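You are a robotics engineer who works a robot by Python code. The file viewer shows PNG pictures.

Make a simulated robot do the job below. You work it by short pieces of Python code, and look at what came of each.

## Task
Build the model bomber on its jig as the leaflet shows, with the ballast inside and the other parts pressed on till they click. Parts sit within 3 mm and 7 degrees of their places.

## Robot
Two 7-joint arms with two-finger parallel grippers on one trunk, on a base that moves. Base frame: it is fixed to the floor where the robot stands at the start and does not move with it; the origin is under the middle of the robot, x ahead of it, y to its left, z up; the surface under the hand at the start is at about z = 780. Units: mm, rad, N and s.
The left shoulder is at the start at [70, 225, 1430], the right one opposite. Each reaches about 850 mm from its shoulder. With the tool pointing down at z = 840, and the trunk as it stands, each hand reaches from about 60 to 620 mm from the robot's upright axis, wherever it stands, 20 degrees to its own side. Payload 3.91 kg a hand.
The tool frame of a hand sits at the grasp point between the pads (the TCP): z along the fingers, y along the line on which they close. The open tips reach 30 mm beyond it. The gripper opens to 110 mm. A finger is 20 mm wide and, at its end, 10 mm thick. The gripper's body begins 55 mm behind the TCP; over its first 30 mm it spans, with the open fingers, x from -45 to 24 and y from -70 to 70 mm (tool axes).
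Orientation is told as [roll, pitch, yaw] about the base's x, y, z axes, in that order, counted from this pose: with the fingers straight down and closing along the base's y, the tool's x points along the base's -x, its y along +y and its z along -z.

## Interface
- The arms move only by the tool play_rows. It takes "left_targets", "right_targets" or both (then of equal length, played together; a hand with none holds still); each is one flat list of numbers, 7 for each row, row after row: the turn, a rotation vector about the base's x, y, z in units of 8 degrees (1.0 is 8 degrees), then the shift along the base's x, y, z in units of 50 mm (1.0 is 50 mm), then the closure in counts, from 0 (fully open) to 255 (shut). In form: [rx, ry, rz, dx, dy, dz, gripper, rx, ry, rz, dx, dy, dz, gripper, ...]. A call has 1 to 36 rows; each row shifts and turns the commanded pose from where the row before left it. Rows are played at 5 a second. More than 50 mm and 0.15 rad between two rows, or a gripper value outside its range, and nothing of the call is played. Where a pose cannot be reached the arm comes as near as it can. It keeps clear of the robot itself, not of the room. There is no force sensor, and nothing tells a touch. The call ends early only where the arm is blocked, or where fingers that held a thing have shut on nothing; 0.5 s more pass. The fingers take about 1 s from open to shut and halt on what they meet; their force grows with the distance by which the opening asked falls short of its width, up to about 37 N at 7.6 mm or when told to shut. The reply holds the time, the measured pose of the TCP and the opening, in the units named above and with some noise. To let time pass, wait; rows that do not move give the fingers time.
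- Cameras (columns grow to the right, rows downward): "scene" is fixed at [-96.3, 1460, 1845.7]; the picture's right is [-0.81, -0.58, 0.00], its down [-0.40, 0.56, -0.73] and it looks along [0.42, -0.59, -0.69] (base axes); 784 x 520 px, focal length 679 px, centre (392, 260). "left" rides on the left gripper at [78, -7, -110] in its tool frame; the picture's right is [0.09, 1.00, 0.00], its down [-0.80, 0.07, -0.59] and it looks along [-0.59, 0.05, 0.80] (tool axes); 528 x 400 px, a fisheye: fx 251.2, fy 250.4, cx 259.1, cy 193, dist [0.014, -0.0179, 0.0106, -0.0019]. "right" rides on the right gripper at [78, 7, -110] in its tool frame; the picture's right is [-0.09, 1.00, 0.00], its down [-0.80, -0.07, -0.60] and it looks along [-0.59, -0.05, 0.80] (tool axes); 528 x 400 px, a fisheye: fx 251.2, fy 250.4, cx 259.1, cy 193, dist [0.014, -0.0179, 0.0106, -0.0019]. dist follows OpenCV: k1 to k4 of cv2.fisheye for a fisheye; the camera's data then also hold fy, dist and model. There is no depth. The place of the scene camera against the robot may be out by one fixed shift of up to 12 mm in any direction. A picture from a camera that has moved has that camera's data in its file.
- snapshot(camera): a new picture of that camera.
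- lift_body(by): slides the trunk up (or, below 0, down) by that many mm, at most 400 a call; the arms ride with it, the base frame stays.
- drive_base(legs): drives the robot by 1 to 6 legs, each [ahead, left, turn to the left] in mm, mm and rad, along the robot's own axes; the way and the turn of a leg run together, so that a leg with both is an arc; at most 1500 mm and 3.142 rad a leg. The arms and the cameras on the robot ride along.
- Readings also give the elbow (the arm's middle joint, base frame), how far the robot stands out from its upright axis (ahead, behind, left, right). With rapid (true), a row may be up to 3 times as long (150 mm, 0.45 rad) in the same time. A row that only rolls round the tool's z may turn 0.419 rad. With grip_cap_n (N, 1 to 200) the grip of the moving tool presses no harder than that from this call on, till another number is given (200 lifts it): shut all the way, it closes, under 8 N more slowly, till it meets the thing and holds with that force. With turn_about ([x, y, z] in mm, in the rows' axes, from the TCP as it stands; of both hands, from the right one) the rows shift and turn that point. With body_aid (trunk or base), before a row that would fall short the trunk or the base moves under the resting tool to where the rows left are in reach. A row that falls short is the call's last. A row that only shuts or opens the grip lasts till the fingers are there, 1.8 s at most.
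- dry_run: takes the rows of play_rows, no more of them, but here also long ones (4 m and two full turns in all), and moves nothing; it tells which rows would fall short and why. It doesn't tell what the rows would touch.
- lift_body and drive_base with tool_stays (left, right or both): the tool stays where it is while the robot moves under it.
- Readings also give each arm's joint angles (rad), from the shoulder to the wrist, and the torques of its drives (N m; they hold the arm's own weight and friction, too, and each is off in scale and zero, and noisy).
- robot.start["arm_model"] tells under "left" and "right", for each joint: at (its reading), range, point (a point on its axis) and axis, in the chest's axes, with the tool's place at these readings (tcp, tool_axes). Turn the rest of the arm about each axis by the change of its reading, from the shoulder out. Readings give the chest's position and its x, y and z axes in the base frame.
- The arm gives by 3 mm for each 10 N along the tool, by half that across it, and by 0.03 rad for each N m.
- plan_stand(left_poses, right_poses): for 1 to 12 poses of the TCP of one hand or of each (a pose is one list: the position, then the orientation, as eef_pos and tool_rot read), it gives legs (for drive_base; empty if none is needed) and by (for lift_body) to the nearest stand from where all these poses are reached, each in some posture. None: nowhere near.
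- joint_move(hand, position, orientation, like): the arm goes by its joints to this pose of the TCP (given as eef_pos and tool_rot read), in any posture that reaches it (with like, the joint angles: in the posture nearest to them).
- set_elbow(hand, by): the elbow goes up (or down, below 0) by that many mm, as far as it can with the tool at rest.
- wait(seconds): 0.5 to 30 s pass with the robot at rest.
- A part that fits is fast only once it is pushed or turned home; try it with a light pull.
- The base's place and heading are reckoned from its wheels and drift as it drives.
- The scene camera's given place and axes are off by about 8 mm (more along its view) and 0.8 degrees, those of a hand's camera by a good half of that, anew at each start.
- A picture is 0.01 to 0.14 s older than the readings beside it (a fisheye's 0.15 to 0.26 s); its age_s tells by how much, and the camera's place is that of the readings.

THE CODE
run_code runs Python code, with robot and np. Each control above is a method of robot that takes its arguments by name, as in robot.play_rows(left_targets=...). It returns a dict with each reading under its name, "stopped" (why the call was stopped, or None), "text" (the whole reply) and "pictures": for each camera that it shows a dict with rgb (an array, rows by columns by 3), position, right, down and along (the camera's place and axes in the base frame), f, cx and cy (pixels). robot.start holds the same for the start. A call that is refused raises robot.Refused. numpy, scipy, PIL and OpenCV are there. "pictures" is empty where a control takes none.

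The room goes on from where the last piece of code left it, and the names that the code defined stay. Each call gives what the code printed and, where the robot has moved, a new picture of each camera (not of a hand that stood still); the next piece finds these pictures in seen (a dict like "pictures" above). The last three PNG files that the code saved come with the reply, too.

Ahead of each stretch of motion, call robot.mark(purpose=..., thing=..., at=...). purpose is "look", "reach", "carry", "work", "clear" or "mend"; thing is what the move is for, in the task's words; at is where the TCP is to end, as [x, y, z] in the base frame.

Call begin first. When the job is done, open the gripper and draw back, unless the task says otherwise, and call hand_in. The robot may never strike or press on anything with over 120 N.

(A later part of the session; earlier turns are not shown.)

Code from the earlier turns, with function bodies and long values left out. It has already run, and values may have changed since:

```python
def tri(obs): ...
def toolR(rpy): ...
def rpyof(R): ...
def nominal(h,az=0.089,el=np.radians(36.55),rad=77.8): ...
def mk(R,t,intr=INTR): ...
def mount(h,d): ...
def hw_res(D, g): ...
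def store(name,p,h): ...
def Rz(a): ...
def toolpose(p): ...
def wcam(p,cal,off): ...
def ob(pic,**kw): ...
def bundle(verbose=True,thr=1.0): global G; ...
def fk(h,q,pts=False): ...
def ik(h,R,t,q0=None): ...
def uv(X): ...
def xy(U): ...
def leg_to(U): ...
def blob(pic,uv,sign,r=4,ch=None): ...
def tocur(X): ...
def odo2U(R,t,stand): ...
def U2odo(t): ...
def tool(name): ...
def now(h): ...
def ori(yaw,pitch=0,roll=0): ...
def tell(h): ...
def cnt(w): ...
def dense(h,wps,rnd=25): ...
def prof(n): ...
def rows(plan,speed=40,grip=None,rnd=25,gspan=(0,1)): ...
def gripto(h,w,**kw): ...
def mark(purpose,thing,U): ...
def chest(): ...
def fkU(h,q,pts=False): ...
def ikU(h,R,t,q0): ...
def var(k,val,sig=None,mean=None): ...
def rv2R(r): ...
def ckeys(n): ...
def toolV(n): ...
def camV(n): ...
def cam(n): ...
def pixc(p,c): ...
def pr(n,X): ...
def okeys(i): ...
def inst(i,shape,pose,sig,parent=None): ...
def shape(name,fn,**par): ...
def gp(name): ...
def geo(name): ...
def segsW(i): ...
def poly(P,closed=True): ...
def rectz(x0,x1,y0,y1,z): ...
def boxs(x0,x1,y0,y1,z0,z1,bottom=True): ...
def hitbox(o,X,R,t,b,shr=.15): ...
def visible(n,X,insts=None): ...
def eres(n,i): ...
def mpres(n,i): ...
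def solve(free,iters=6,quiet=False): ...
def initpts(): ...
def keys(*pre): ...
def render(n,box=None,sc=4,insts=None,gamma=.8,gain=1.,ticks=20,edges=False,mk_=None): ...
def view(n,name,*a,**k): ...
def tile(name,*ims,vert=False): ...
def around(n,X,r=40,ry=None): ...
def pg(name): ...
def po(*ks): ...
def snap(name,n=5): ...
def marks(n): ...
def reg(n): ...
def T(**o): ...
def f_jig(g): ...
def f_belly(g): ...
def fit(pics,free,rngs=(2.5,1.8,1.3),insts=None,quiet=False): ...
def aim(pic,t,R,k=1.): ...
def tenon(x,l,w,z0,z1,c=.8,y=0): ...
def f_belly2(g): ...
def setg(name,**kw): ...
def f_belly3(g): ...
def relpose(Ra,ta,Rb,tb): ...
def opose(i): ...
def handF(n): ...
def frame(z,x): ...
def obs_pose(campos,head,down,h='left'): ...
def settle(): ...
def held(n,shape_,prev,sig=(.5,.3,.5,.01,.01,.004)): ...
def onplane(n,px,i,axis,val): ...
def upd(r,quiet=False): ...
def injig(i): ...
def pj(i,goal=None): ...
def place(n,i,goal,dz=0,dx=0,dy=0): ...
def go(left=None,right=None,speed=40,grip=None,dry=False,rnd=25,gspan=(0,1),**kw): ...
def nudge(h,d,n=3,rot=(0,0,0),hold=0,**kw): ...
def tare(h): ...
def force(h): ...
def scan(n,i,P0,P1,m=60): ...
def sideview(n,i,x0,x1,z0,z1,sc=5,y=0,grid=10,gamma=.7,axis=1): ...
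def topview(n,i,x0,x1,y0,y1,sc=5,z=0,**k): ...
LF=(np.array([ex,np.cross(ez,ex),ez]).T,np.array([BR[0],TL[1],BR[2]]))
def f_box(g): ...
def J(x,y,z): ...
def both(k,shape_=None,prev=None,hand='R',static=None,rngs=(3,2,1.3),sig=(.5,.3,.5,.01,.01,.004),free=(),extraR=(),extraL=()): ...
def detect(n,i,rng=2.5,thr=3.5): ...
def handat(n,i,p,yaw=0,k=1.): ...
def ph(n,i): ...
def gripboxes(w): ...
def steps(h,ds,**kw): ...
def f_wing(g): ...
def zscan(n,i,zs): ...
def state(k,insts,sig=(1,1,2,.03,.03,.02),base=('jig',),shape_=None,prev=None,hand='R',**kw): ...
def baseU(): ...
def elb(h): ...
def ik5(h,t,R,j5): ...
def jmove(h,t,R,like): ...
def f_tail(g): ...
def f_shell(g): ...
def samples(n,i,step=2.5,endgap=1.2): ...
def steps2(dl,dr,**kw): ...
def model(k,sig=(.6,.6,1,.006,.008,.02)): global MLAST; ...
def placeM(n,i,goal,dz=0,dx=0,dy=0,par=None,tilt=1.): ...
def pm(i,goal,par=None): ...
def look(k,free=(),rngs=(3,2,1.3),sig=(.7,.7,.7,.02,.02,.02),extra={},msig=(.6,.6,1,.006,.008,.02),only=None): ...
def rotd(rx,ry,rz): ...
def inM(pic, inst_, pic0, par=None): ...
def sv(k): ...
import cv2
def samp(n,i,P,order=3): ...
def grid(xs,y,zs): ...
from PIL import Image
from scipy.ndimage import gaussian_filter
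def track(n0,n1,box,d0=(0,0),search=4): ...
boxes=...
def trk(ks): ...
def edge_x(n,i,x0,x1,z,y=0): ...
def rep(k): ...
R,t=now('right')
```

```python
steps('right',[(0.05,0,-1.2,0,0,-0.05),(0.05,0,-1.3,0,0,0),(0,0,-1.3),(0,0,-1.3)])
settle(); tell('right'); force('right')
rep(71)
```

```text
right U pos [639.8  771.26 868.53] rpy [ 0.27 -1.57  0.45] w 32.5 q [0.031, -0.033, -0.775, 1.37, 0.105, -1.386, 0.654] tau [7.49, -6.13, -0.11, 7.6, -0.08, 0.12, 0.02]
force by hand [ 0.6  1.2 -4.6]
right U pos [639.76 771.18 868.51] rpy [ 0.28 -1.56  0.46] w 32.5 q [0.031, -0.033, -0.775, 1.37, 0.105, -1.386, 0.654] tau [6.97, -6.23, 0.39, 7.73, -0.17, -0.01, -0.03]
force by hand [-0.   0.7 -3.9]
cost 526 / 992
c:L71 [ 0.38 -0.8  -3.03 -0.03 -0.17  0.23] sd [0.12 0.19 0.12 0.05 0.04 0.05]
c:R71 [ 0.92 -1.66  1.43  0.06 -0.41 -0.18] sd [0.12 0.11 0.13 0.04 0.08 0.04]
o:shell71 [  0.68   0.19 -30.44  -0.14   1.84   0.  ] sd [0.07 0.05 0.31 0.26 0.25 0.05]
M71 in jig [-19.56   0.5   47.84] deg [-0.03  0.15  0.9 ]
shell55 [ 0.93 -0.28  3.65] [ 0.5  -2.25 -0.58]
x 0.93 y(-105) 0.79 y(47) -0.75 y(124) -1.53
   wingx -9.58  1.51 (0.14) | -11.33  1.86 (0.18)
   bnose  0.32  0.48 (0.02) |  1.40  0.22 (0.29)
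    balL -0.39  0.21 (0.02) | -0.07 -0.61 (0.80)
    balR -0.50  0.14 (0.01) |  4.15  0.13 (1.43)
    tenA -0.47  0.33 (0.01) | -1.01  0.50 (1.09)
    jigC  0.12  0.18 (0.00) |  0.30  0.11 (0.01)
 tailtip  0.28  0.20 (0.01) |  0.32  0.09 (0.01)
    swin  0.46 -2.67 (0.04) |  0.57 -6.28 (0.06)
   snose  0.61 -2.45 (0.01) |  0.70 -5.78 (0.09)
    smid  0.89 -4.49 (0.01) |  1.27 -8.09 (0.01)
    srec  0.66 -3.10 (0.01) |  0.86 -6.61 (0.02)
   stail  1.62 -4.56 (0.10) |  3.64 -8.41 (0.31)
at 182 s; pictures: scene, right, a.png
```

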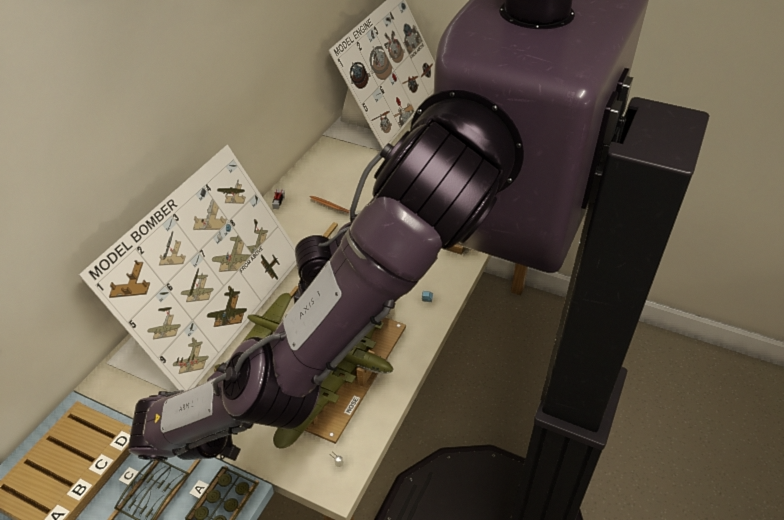

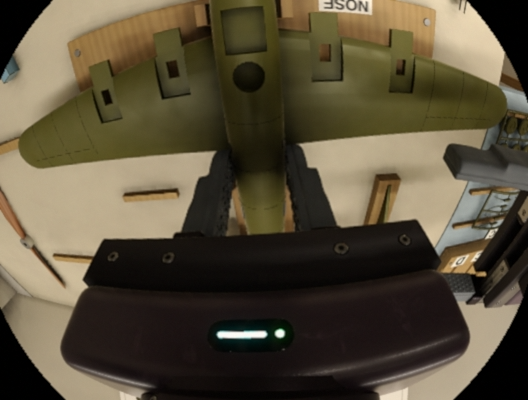

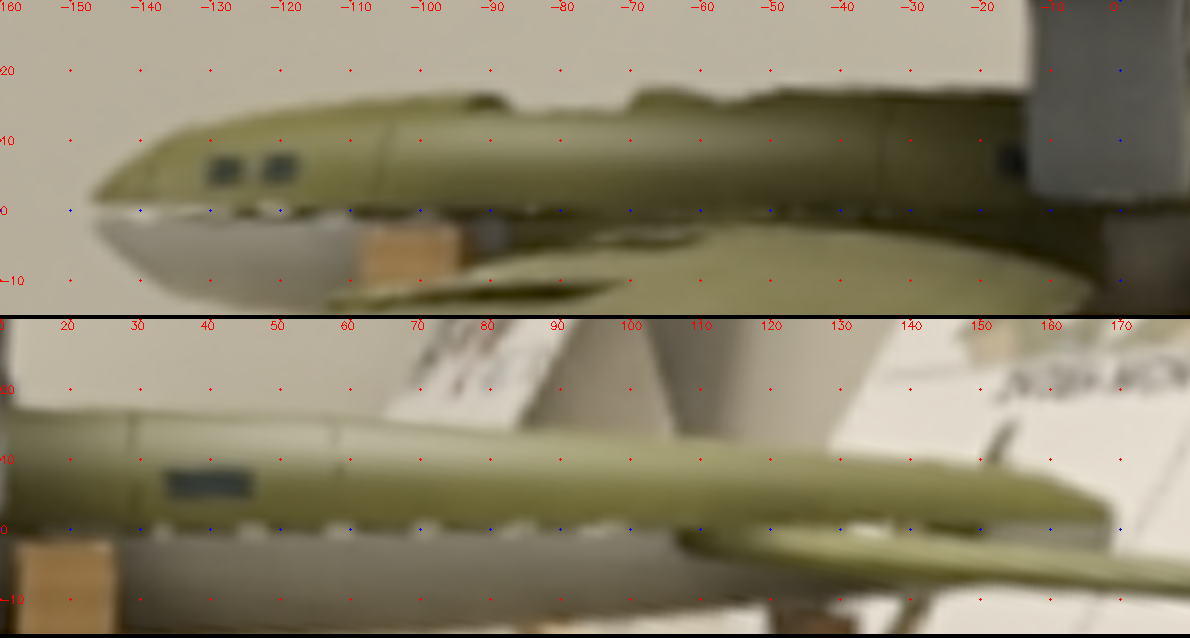

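```python
R,t=now('right'); mark('work','top shell',t+[0,0,-2])
steps('right',[(0,0,-1.6)]*4+[(0,0,0)])
settle(); tell('right'); force('right')
look(72); inM('R72','shell55','R55'); sv(72)
for nm in ('jigC','swin','smid','srec'):
    b,d0,s=boxes[nm]; print(nm,track('L57','L72',b,(0,0 if nm=='jigC' else -8),3))
```

```text
right U pos [639.7  769.63 867.29] rpy [ 0.4  -1.97  0.45] w 32.5 q [0.033, -0.035, -0.773, 1.363, 0.105, -1.377, 0.653] tau [4.44, -5.26, 0.08, 4.45, -0.34, 0.57, -0.07]
force by hand [  1.8   4.1 -15.7]
right U pos [639.7  769.61 867.29] rpy [ 0.39 -1.97  0.44] w 32.5 q [0.033, -0.035, -0.773, 1.363, 0.105, -1.377, 0.653] tau [4.87, -5.65, -0.06, 4.67, -0.42, 0.54, -0.03]
force by hand [  1.6   4.3 -14.7]
cost 534 / 972
c:L72 [ 1.16 -0.38 -1.24 -0.07 -0.1   0.33] sd [0.12 0.19 0.13 0.05 0.04 0.05]
c:R72 [ 1.04 -0.56  1.55  0.12 -0.29 -0.24] sd [0.12 0.11 0.13 0.04 0.08 0.04]
o:shell72 [  0.7    0.19 -30.34  -0.04   1.73  -0.02] sd [0.07 0.05 0.32 0.26 0.26 0.05]
M72 in jig [-19.68   0.52  47.65] deg [0.01 0.15 0.87]
shell55 [ 1.26 -0.68  2.75] [ 0.64 -2.56 -0.62]
jigC [ 0.983 -0.167  0.003]
swin [ 1.254 -8.248  0.051]
smid [ 2.593 -9.264  0.009]
srec [ 1.759 -8.27   0.016]
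at 184 s; pictures: scene, a.png
```

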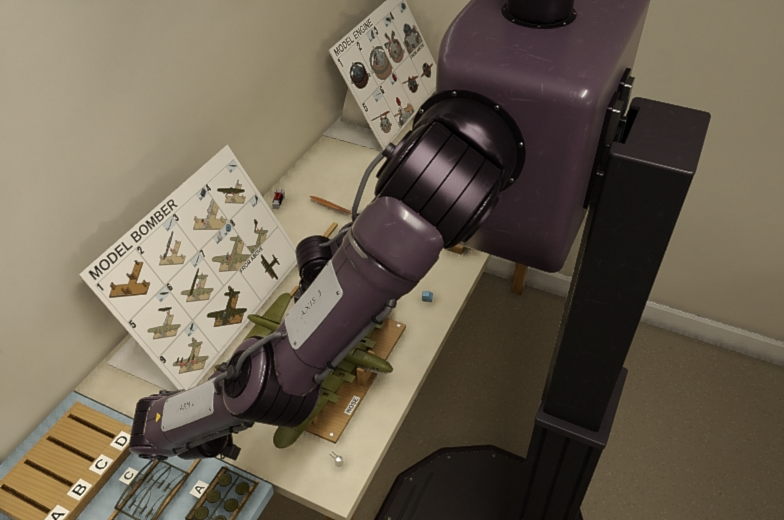

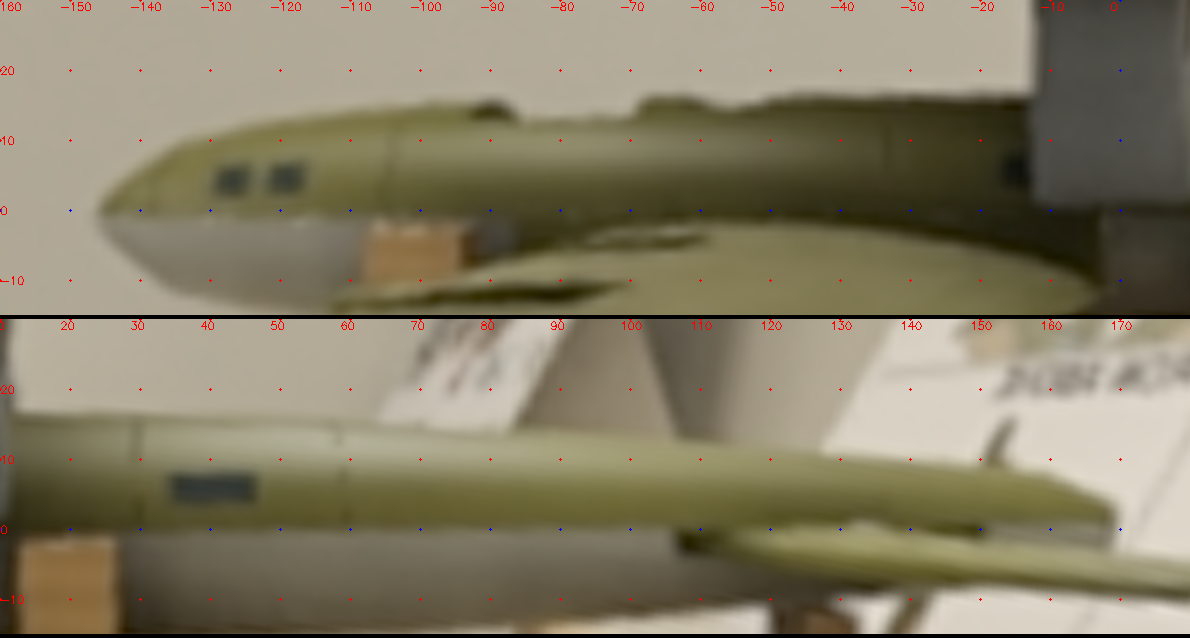

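```python
steps('right',[(0,0,-1.5,0,0.25,0)]*3+[(0,0,0)])
settle(); tell('right'); force('right')
look(73); inM('R73','shell55','R55'); sv(73)
boxes['stail2']=((335,112,372,123),(0,-8),3)
def trk2(ks):
  for nm in ('jigC','tailtip','swin','srec','smid','stail2'):
    b,d0,s=boxes[nm]; print(nm,[np.round(track('L57','L%d'%k,b,(0,0 if nm in('jigC','tailtip') else -8),3),2).tolist() for k in ks])
trk2((71,72,73))
tile('b.png',*[sideview('L%d'%k,'M%d'%k,85,175,-10,25 if k==57 else 15,sc=12,grid=5) for k in (57,71,72,73)],vert=True)
```

```text
right U pos [640.43 771.59 867.98] rpy [ 0.32 -1.53  0.21] w 32.5 q [0.038, -0.044, -0.77, 1.351, 0.103, -1.384, 0.653] tau [2.36, -3.78, -0.82, 1.12, -0.57, 0.82, 0.02]
force by hand [  2.1   6.5 -25.7]
right U pos [640.42 771.67 867.96] rpy [ 0.32 -1.52  0.2 ] w 32.5 q [0.038, -0.044, -0.77, 1.351, 0.103, -1.384, 0.653] tau [2.05, -3.62, -0.75, 1.23, -0.48, 1.02, 0.03]
force by hand [  2.9   6.9 -26.7]
cost 499 / 963
c:L73 [ 1.21 -0.48 -1.34 -0.09 -0.11  0.33] sd [0.12 0.19 0.13 0.05 0.04 0.05]
c:R73 [ 0.89 -2.04  0.84 -0.12 -0.29 -0.13] sd [0.13 0.11 0.13 0.04 0.08 0.04]
o:shell73 [  0.69   0.15 -30.31  -0.11   1.35   0.02] sd [0.07 0.05 0.31 0.27 0.25 0.05]
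M73 in jig [-19.34   0.8   47.59] deg [0.01 0.16 0.77]
shell55 [ 1.26 -0.53  2.76] [ 0.32 -2.11 -0.66]
jigC [[0.3, 0.11, 0.01], [0.98, -0.17, 0.0], [1.43, -0.63, 0.01]]
tailtip [[0.32, 0.09, 0.01], [0.9, -0.68, 0.03], [1.19, -1.3, 0.06]]
swin [[0.57, -6.28, 0.06], [1.25, -8.25, 0.05], [1.4, -8.55, 0.08]]
srec [[0.86, -6.61, 0.02], [1.76, -8.27, 0.02], [2.08, -8.63, 0.01]]
smid [[1.27, -8.09, 0.01], [2.59, -9.26, 0.01], [3.01, -9.68, 0.01]]
stail2 [[-1.2, -8.57, 0.29], [-0.59, -9.35, 0.28], [-0.37, -9.69, 0.31]]
at 185 s; pictures: scene, a.png, b.png
```

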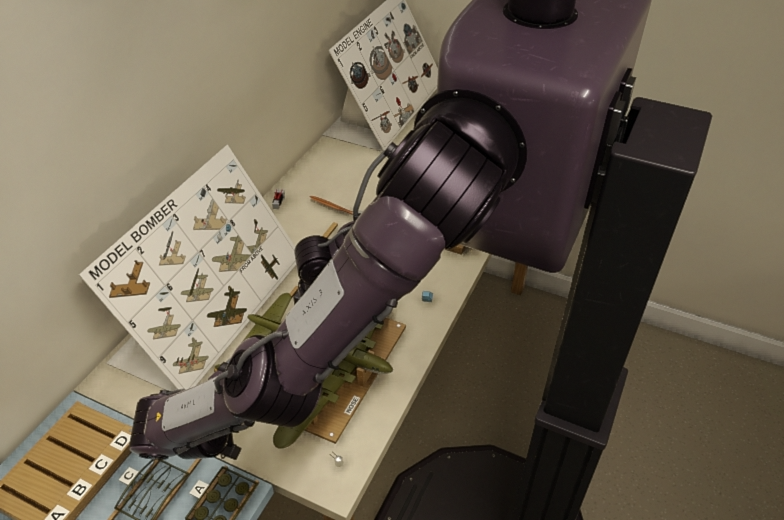

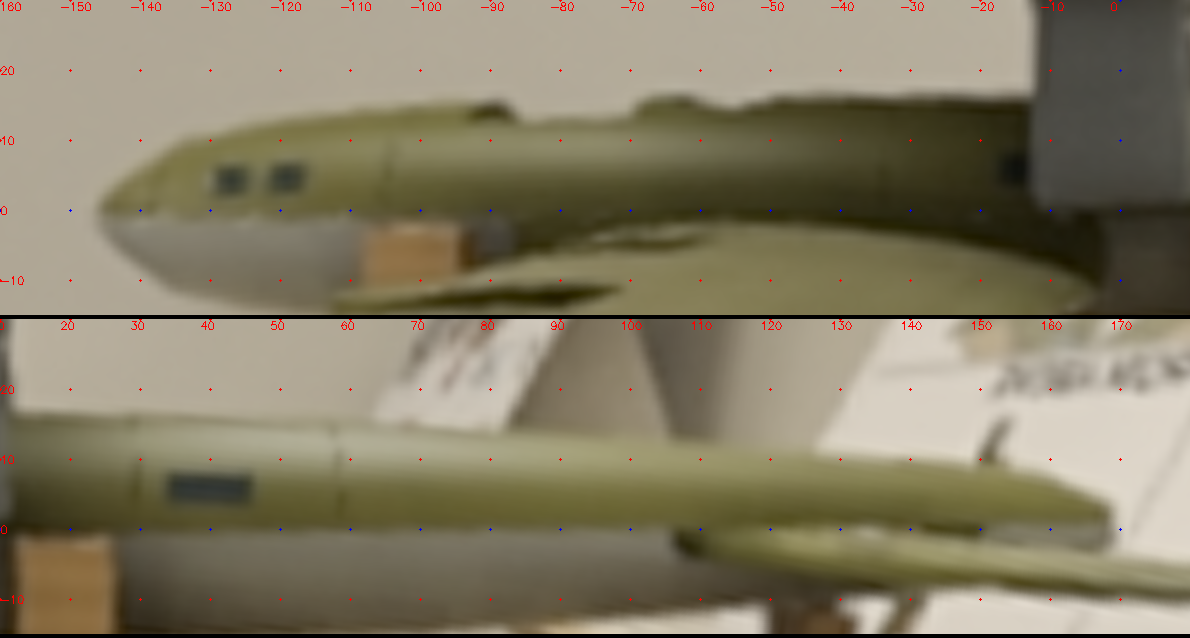

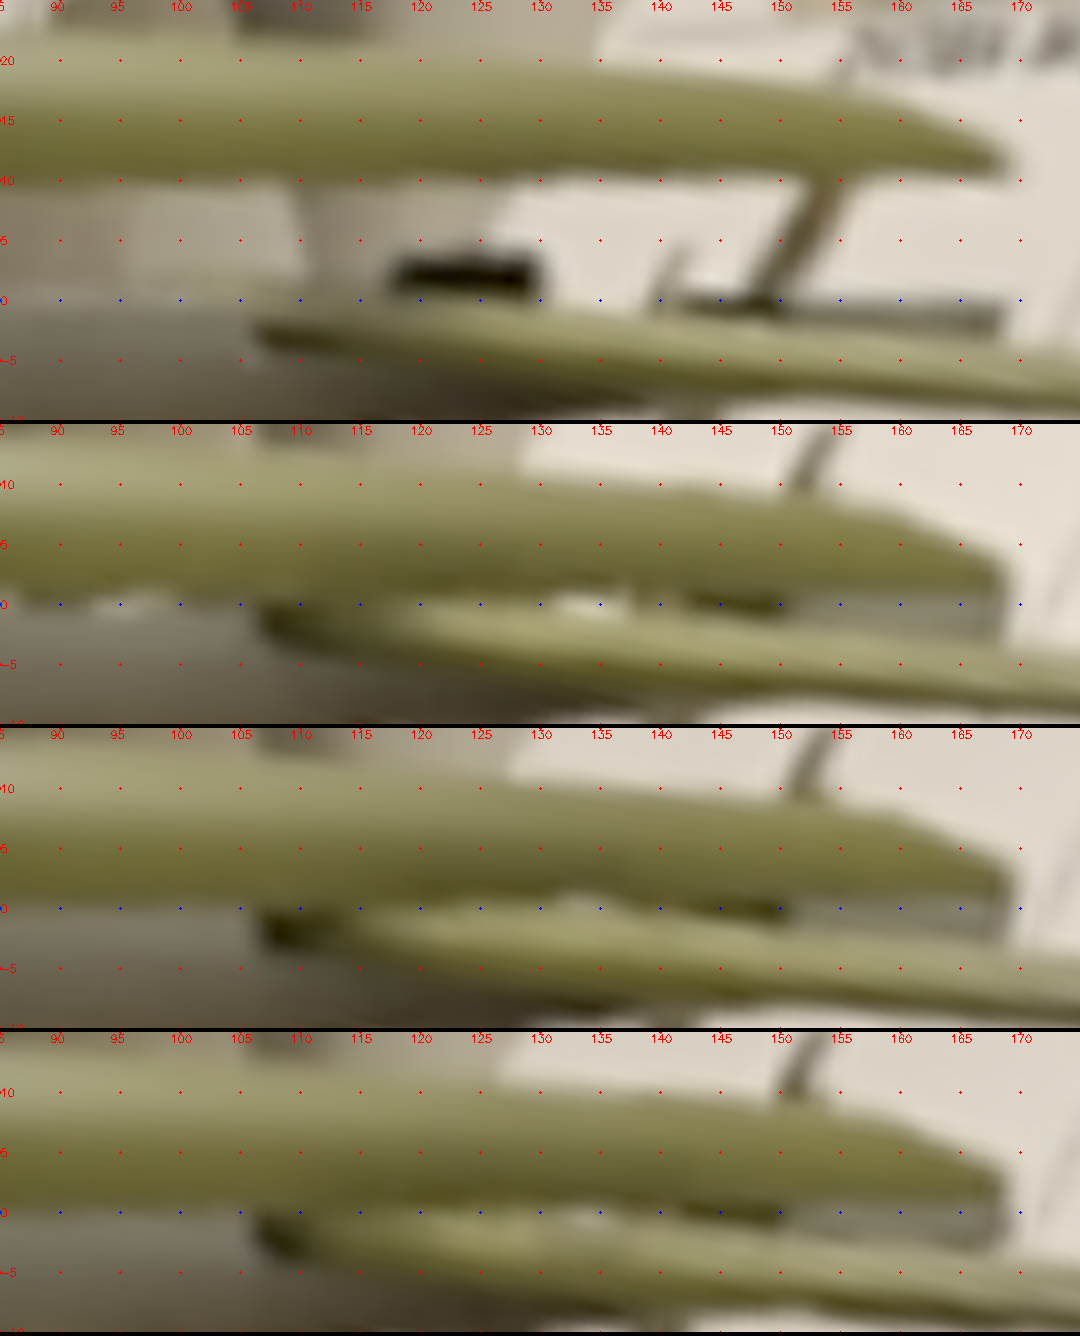

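```python
steps('right',[(0,0,4,0,-0.25,0),(0,0,4,0,-0.25,0),(0,0,3,0,-0.25,0),(0,0,1.3,0,-0.3,0),(0,0,1.2)])
settle(); tell('right'); force('right')
look(74); inM('R74','shell55','R55'); sv(74)
trk2((73,74))
print(track('L73','L74',(100,74,124,88),(0,0),3))
```

```text
right U pos [638.86 769.76 869.11] rpy [ 0.16 -2.04  0.24] w 32.5 q [0.03, -0.023, -0.787, 1.381, 0.113, -1.384, 0.66] tau [6.76, -6.76, -0.21, 8.92, -0.14, -0.54, 0.02]
force by hand [-2.9 -0.6  1.4]
right U pos [638.85 769.75 869.18] rpy [ 0.13 -2.09  0.26] w 32.5 q [0.03, -0.023, -0.789, 1.381, 0.115, -1.384, 0.66] tau [7.07, -6.48, -0.45, 9.02, -0.11, -0.56, 0.04]
force by hand [-2.9 -0.8  1.7]
cost 550 / 1003
c:L74 [ 1.13 -0.41 -1.57 -0.11 -0.19  0.22] sd [0.11 0.18 0.12 0.05 0.04 0.05]
c:R74 [ 1.52 -0.79  0.58 -0.03 -0.08 -0.08] sd [0.11 0.1  0.13 0.04 0.08 0.04]
o:shell74 [  0.63   0.12 -30.66  -0.17   1.57  -0.  ] sd [0.07 0.05 0.32 0.26 0.25 0.05]
M74 in jig [-20.     0.23  48.32] deg [-0.19  0.07  0.91]
shell55 [ 1.17 -0.7   3.  ] [ 0.42 -2.38 -0.69]
jigC [[1.43, -0.63, 0.01], [-0.39, 0.12, 0.0]]
tailtip [[1.19, -1.3, 0.06], [-2.58, 2.95, 0.27]]
swin [[1.4, -8.55, 0.08], [0.49, -7.58, 0.07]]
srec [[2.08, -8.63, 0.01], [0.5, -7.09, 0.01]]
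smid [[3.01, -9.68, 0.01], [0.49, -6.8, 0.02]]
stail2 [[-0.37, -9.69, 0.31], [-2.38, -6.36, 0.23]]
[-0.4    0.857  0.004]
at 187 s; pictures: scene, a.png
```

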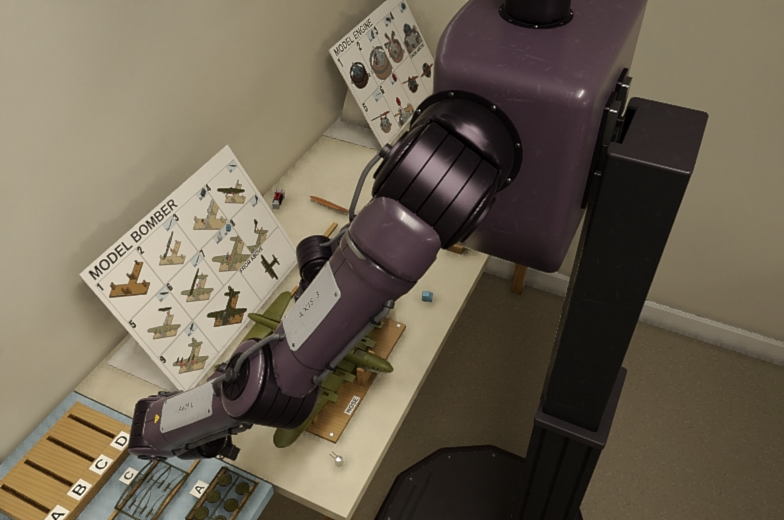

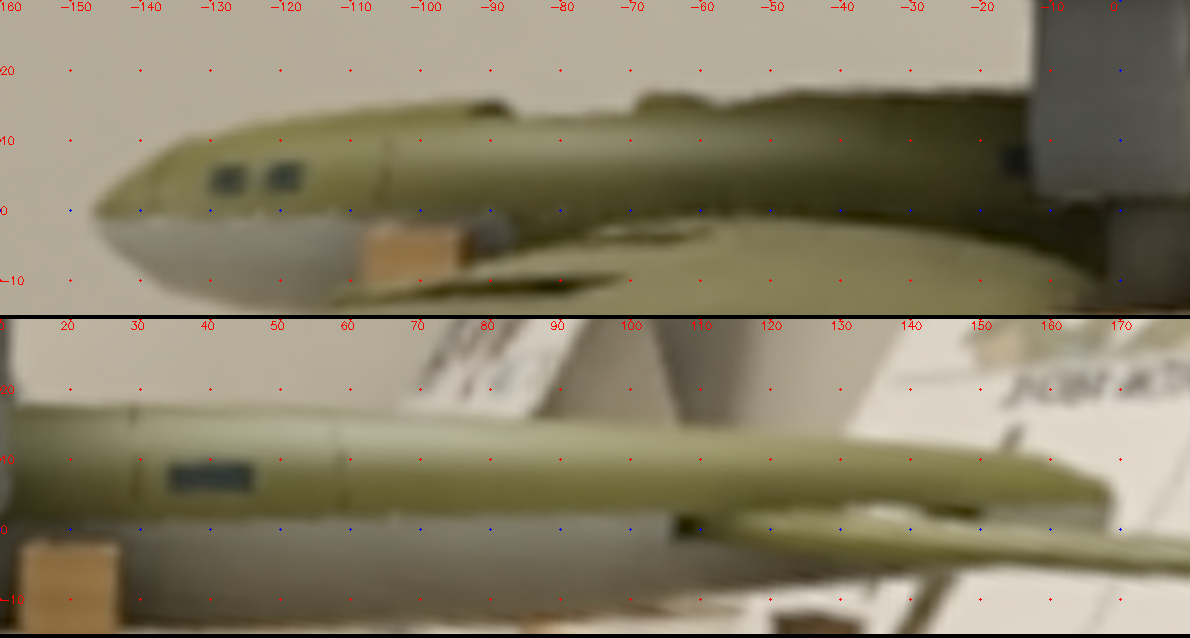

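```python
steps('right',[(0.3,-0.2,-1.0,0,0.3,-0.2),(0.2,-0.1,-1.5,0,0.3,-0.2)])
R,t=now('right'); mark('clear','top shell',t+[0,0,40])
gripto('right',46)
settle(); force('right')
look(75)
ims=[sideview(n,LF,0,420,0,170,sc=3,grid=50) for n in ('L53','L54','L48')]
tile('a.png',*ims,vert=True)
```

```text
right U pos [639.7  769.82 867.59] rpy [ 0.04 -1.66 -0.35] w 32.5 q [0.031, -0.031, -0.78, 1.372, 0.115, -1.388, 0.661] tau [6.72, -6.85, 0.07, 8.19, -0.11, -0.67, 0.04]
force by hand [-3.  -1.   0.5]
right U pos [638.62 769.33 867.76] rpy [ 0.1  -1.58 -0.32] w 46.6 q [0.031, -0.03, -0.778, 1.37, 0.113, -1.388, 0.66] tau [8.25, -7.03, 0.27, 8.46, -0.03, -0.13, 0.0]
force by hand [ 0.1  0.1 -0. ]
cost 570 / 1043
c:L75 [ 1.01 -0.66 -1.51  0.03 -0.2   0.23] sd [0.12 0.19 0.12 0.05 0.04 0.05]
c:R75 [ 0.21 -0.36  0.57  0.09 -0.21  0.02] sd [0.11 0.07 0.11 0.04 0.08 0.03]
o:shell75 [  1.12   0.59 -31.18  -0.67   2.05   0.08] sd [0.07 0.05 0.32 0.25 0.25 0.05]
M75 in jig [-19.98   0.15  47.82] deg [0.07 0.02 0.49]
at 189 s; pictures: scene, right, a.png
```

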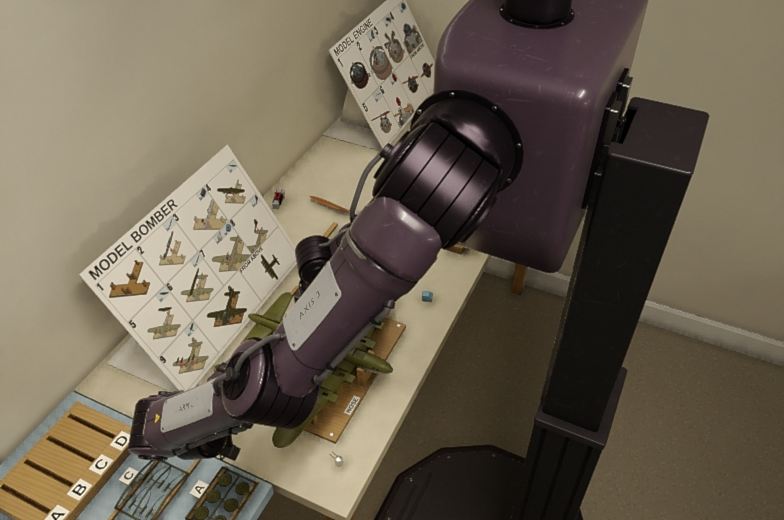

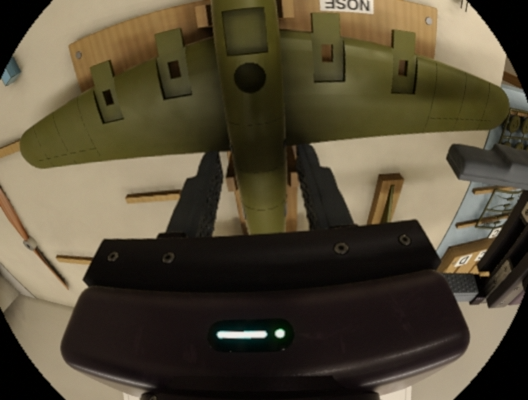

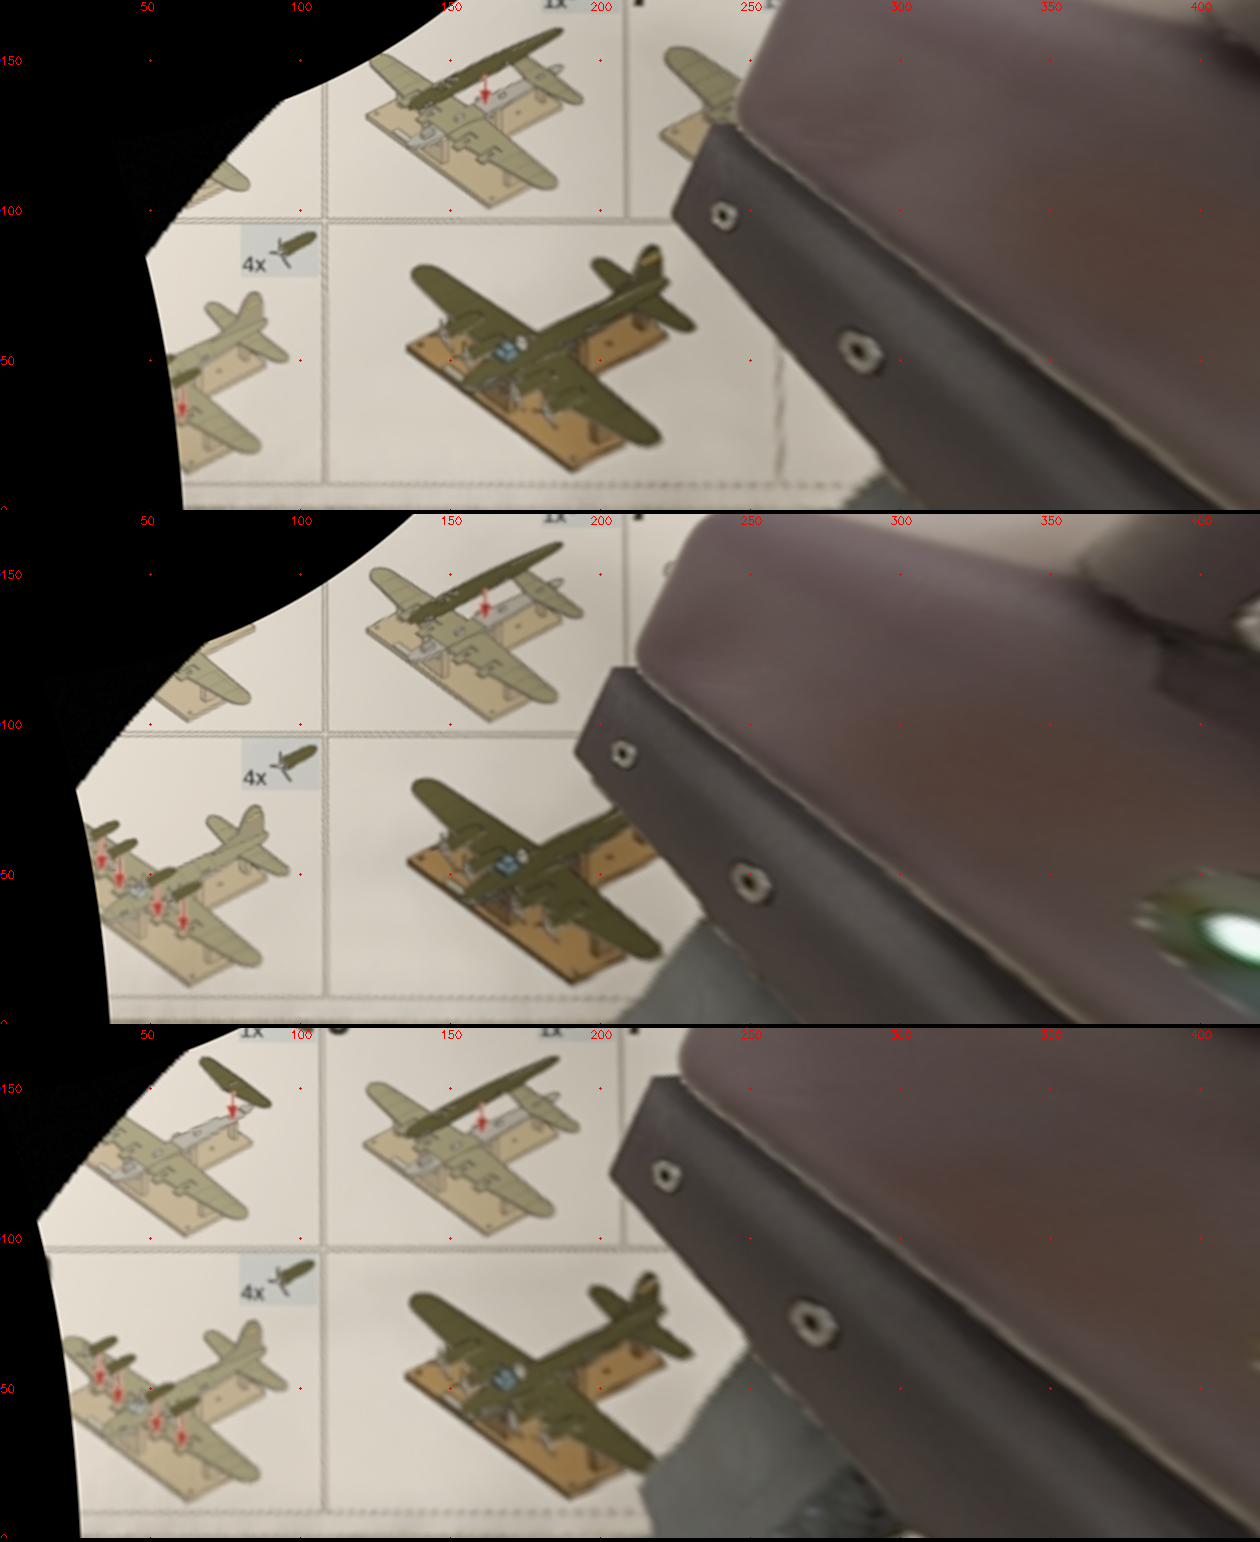

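```python
names=[]
for k in range(0,76):
    for h in 'LRS':
        n=h+str(k)
        try: cam(n); names.append(n)
        except Exception: pass
def vis_rank(X,nrm=None,top=12):
    out=[]
    for n in names:
        c=cam(n); d=X-c['position']
        if d@c['along']<0: continue
        uv=np.array(pr(n,np.array([X,X+[1,0,0],X+[0,1,0],X+[0,0,1]])))
        u,v=uv[0]
        if n[0]!='S':
            if not(3<u<525 and 3<v<397) or np.hypot(u-259,v-193)>275: continue
            if v>215 and 60<u<465: continue
        elif not(0<u<784 and 0<v<520): continue
        Jm=(uv[1:]-uv[0]).T
        if nrm is not None:
            a=np.cross(nrm,[0.3,0.5,0.81]); a/=np.linalg.norm(a); b=np.cross(nrm,a); s=np.linalg.svd(Jm@np.c_[a,b])[1]
        else: s=np.linalg.svd(Jm)[1]
        out.append((round(float(np.sqrt(s[0]*s[1])),2),n,int(u),int(v)))
    return sorted(out,reverse=True)[:top]
RL,tL=LF
for p in ((250,0,150),(280,0,175),(330,0,55),(172,0,55)):
    print(p,vis_rank(RL@np.array(p,float)+tL,RL[:,1],14))
```

```text
(250, 0, 150) [(0.61, 'R30', 470, 345), (0.61, 'R29', 475, 360), (0.61, 'R28', 472, 347), (0.58, 'R2', 475, 277), (0.45, 'S7', 220, 251), (0.45, 'S1', 220, 251), (0.45, 'S0', 220, 251), (0.42, 'L9', 409, 164), (0.42, 'L8', 409, 164), (0.42, 'L75', 407, 166), (0.42, 'L74', 407, 166), (0.42, 'L73', 408, 166), (0.42, 'L72', 408, 166), (0.42, 'L71', 407, 166)]
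(280, 0, 175) [(0.45, 'S7', 222, 232), (0.45, 'S1', 222, 232), (0.45, 'S0', 222, 232), (0.37, 'L9', 402, 172), (0.37, 'L8', 402, 172), (0.37, 'L75', 400, 174), (0.37, 'L74', 400, 174), (0.37, 'L73', 401, 174), (0.37, 'L72', 401, 174), (0.37, 'L71', 400, 174), (0.37, 'L70', 400, 174), (0.37, 'L69', 400, 174), (0.37, 'L68', 400, 174), (0.37, 'L67', 400, 174)]
(330, 0, 55) [(0.74, 'R39', 495, 232), (0.74, 'R38', 495, 233), (0.66, 'R36', 472, 249), (0.66, 'R34', 470, 250), (0.66, 'R33', 470, 250), (0.65, 'R37', 466, 241), (0.65, 'R35', 469, 245), (0.65, 'R32', 466, 243), (0.56, 'R1', 392, 181), (0.41, 'S7', 267, 262), (0.41, 'S1', 267, 262), (0.41, 'S0', 267, 262), (0.37, 'L9', 371, 102), (0.37, 'L8', 371, 103)]
(172, 0, 55) [(1.21, 'L52', 389, 154), (1.2, 'L50', 387, 155), (1.17, 'L51', 385, 151), (1.16, 'L53', 386, 150), (1.16, 'L49', 384, 151), (1.13, 'L54', 378, 187), (1.12, 'L55', 377, 184), (0.94, 'L48', 361, 164), (0.93, 'R34', 524, 138), (0.92, 'R33', 523, 138), (0.91, 'R35', 520, 133), (0.91, 'R32', 516, 132), (0.91, 'R31', 514, 130), (0.9, 'R37', 514, 129)]
at 189 s; pictures: none, as the robot has not moved
```

```python
def stackv(ns,fr,x0,x1,z0,z1,sc=8):
    xs=np.arange(x0,x1,1/sc); zs=np.arange(z1,z0,-1/sc); ref=None; acc=[]
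    for n in ns:
        im=samp(n,fr,grid(xs,0,zs)).astype(np.float32); g=gaussian_filter(im.mean(-1),sc*0.5).astype(np.float32)
        if ref is None: ref=g; acc.append(im); continue
        W=np.eye(2,3,dtype=np.float32)
        try:
            cc,W=cv2.findTransformECC(gaussian_filter(ref,sc*2),gaussian_filter(g,sc*2),W,cv2.MOTION_TRANSLATION,(3,100,1e-5))
            cc,W=cv2.findTransformECC(ref,g,W,cv2.MOTION_AFFINE,(3,100,1e-5))
        except Exception as e: continue
        if cc>0.9: acc.append(cv2.warpAffine(im,W,im.shape[1::-1],flags=cv2.INTER_CUBIC|cv2.WARP_INVERSE_MAP,borderMode=cv2.BORDER_REPLICATE))
    m=np.mean(acc,0); print(len(acc))
    m=m+1.2*(m-gaussian_filter(m,(sc*0.9,sc*0.9,0)))
    return Image.fromarray((255*np.clip(m/230,0,1)**0.8).astype(np.uint8))
tile('a.png',stackv(['L52','L50','L51','L53','L49','L54','L55'],LF,150,195,40,72,sc=20))
tile('b.png',stackv(['R30','R29','R28','R2','S0'],LF,215,310,105,186,sc=10))
tile('c.png',stackv(['R39','R38','R36','R34','R33','R37','R35','R32','R1'],LF,285,390,12,92,sc=10))
```

```text
7
Traceback (most recent call last):
  File "code124", line 15, in <module>
    tile('a.png',stackv(['L52','L50','L51','L53','L49','L54','L55'],LF,150,195,40,72,sc=20))
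    ~~~~^^^^^^^^^^^^^^^^^^^^^^^^^^^^^^^^^^^^^^^^^^^^^^^^^^^^^^^^^^^^^^^^^^^^^^^^^^^^^^^^^^^^
  File "code23", line 154, in tile
    else: h=max(i.shape[0] for i in ims); o=np.hstack([np.pad(i,((0,h-i.shape[0]),(0,4),(0,0))) for i in ims])
            ~~~^^^^^^^^^^^^^^^^^^^^^^^^^
  File "code23", line 154, in <genexpr>
    else: h=max(i.shape[0] for i in ims); o=np.hstack([np.pad(i,((0,h-i.shape[0]),(0,4),(0,0))) for i in ims])
                ^^^^^^^
AttributeError: 'Image' object has no attribute 'shape'. Did you mean: 'save'?
at 189 s; pictures: none, as the robot has not moved
```

```python
stackv(['L52','L50','L51','L53','L49','L54','L55'],LF,150,195,40,72,sc=20).save('a.png')
tile('b.png',*[sideview(n,LF,215,310,125,186,sc=7,grid=50) for n in ('R30','R29','R2')],vert=True)
tile('c.png',*[sideview(n,LF,285,390,25,92,sc=7,grid=50) for n in ('R39','R36','R1')],vert=True)
```

```text
7
at 189 s; pictures: a.png, b.png, c.png
```

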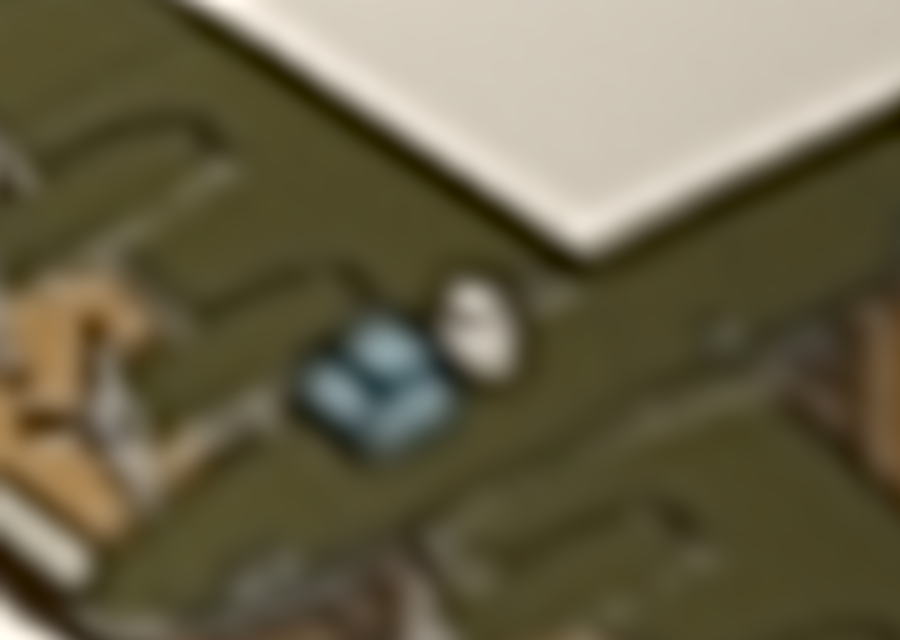

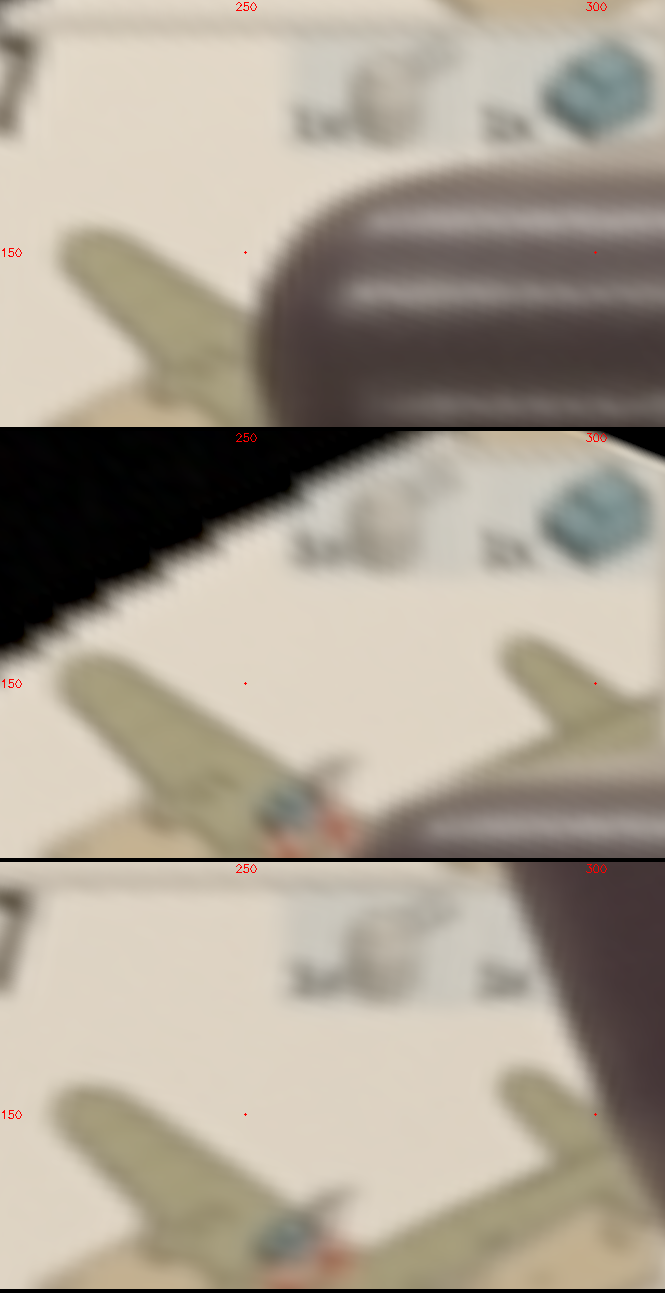

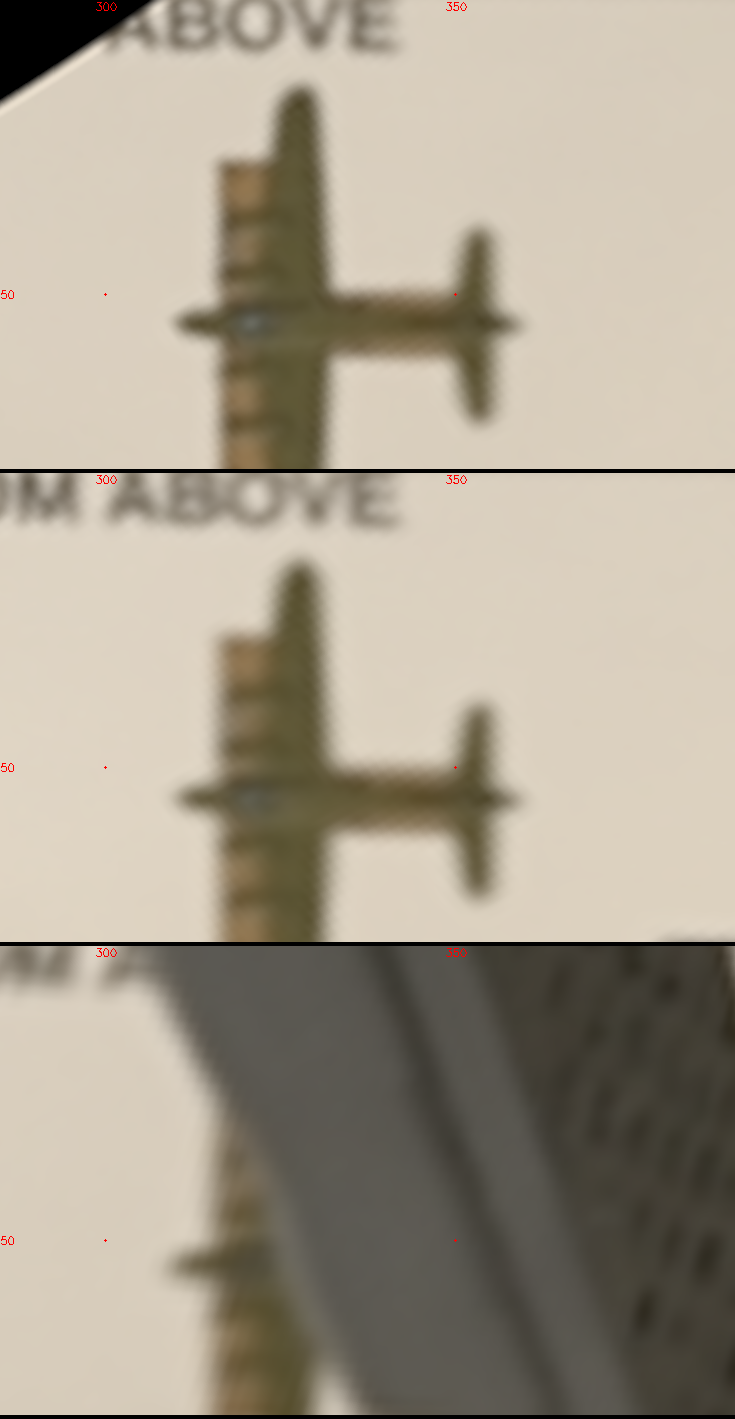

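```python
XT=np.array([514,955,788.]); XC=np.array([528,532,786.])
rt=vis_rank(XT,None,20); rc=vis_rank(XC,None,40); print(rt); print(rc)
def crop(n,X,r=22,sc=9,gamma=0.8):
    u,v=np.array(pr(n,np.array([X])))[0]; u=int(u); v=int(v)
    W=cam(n)['rgb'].shape[1]; H=cam(n)['rgb'].shape[0]
    return render(n,(max(0,u-r),max(0,v-r),min(W,u+r),min(H,v+r)),sc,insts=[],ticks=10,gamma=gamma)
tile('a.png',*[crop(n,XT) for n in ('L1','L2','L7')])
tile('b.png',*[crop(n,XC) for n in ('R40','L40','R19')])
```

```text
[(1.02, 'R27', 456, 105), (1.01, 'R26', 453, 103), (1.0, 'R25', 452, 101), (0.99, 'R24', 450, 101), (0.85, 'R19', 455, 141), (0.68, 'L3', 394, 102), (0.67, 'L2', 394, 101), (0.63, 'L40', 449, 175), (0.6, 'S7', 336, 463), (0.6, 'S1', 336, 463), (0.6, 'S0', 336, 463), (0.59, 'L7', 196, 67), (0.56, 'L1', 370, 87), (0.34, 'L0', 500, 166)]
[(0.98, 'R19', 56, 40), (0.95, 'R40', 370, 75), (0.94, 'L40', 156, 39), (0.9, 'R63', 15, 66), (0.89, 'R64', 14, 67), (0.89, 'R61', 16, 65), (0.89, 'R60', 16, 66), (0.89, 'R59', 16, 66), (0.89, 'R58', 14, 69), (0.88, 'R57', 17, 67), (0.85, 'R27', 41, 155), (0.84, 'R26', 44, 153), (0.84, 'R25', 46, 152), (0.83, 'R24', 47, 151), (0.81, 'R56', 43, 57), (0.76, 'R9', 48, 28), (0.74, 'R8', 54, 28), (0.73, 'R7', 60, 26), (0.66, 'L3', 101, 89), (0.65, 'L2', 102, 88), (0.55, 'L1', 127, 75), (0.5, 'L9', 187, 63), (0.5, 'L8', 187, 63), (0.5, 'L75', 185, 66), (0.5, 'L74', 185, 65), (0.5, 'L73', 186, 65), (0.5, 'L72', 185, 65), (0.5, 'L71', 185, 66), (0.5, 'L70', 186, 66), (0.5, 'L69', 186, 66), (0.5, 'L68', 185, 66), (0.5, 'L67', 185, 66), (0.5, 'L66', 185, 66), (0.5, 'L65', 186, 66), (0.5, 'L64', 185, 65), (0.5, 'L63', 185, 65), (0.5, 'L62', 185, 65), (0.5, 'L61', 185, 66), (0.5, 'L60', 185, 66), (0.5, 'L59', 185, 65)]
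at 189 s; pictures: a.png, b.png
```

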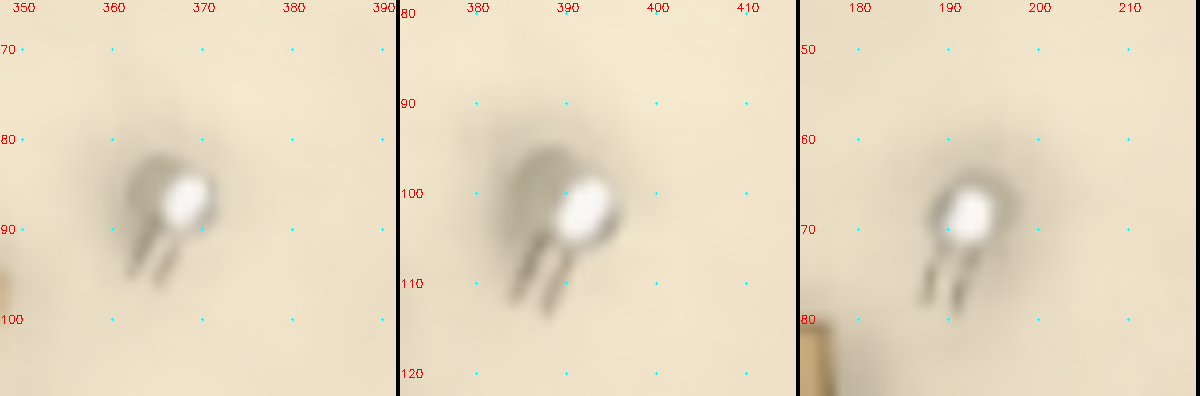

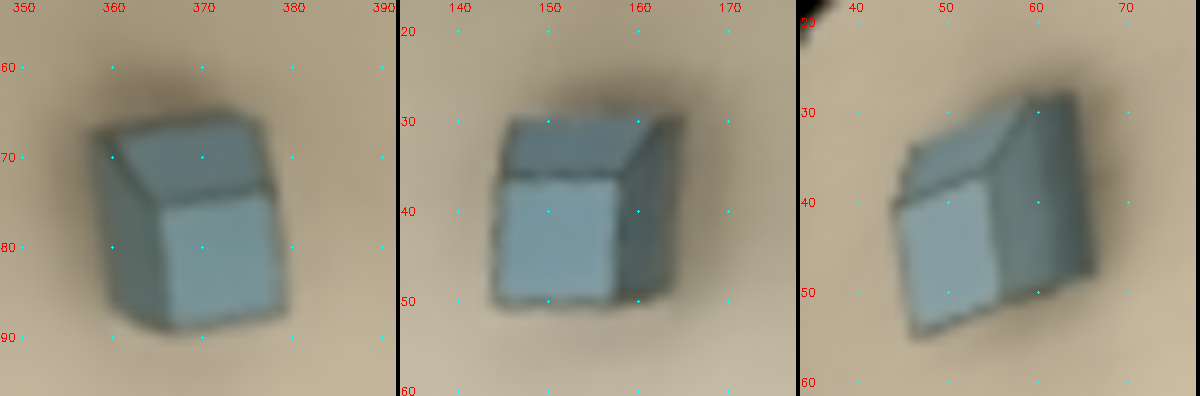

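```python
def can_fn(g):
    l,w,hb,xf,xr,wt,H=[g[k] if not callable(g) else g(k) for k in ('l','w','hb','xf','xr','wt','H')]
    S=list(rectz(-l,l,-w,w,0))+list(rectz(xf,xr,-wt,wt,H))
    for s in (-1,1):
        S+=list(poly([(-l,s*w,0),(-l,s*w,hb),(xf,s*wt,H)],False))+list(poly([(l,s*w,0),(l,s*w,hb),(xr,s*wt,H)],False))
    return S,None
# inspect the conventions of an existing shape
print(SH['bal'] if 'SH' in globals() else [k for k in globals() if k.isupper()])
```

```text
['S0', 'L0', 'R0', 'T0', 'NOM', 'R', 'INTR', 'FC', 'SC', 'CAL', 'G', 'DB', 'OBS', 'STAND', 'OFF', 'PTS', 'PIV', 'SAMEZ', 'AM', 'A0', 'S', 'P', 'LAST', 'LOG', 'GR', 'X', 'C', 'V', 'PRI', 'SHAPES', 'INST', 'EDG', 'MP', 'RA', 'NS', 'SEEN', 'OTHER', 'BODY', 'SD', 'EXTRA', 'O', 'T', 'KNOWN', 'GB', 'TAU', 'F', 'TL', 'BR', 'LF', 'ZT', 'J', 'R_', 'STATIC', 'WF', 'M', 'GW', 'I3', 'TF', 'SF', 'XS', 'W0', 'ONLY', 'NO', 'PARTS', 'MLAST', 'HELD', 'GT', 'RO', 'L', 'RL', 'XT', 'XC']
at 189 s; pictures: none, as the robot has not moved
```

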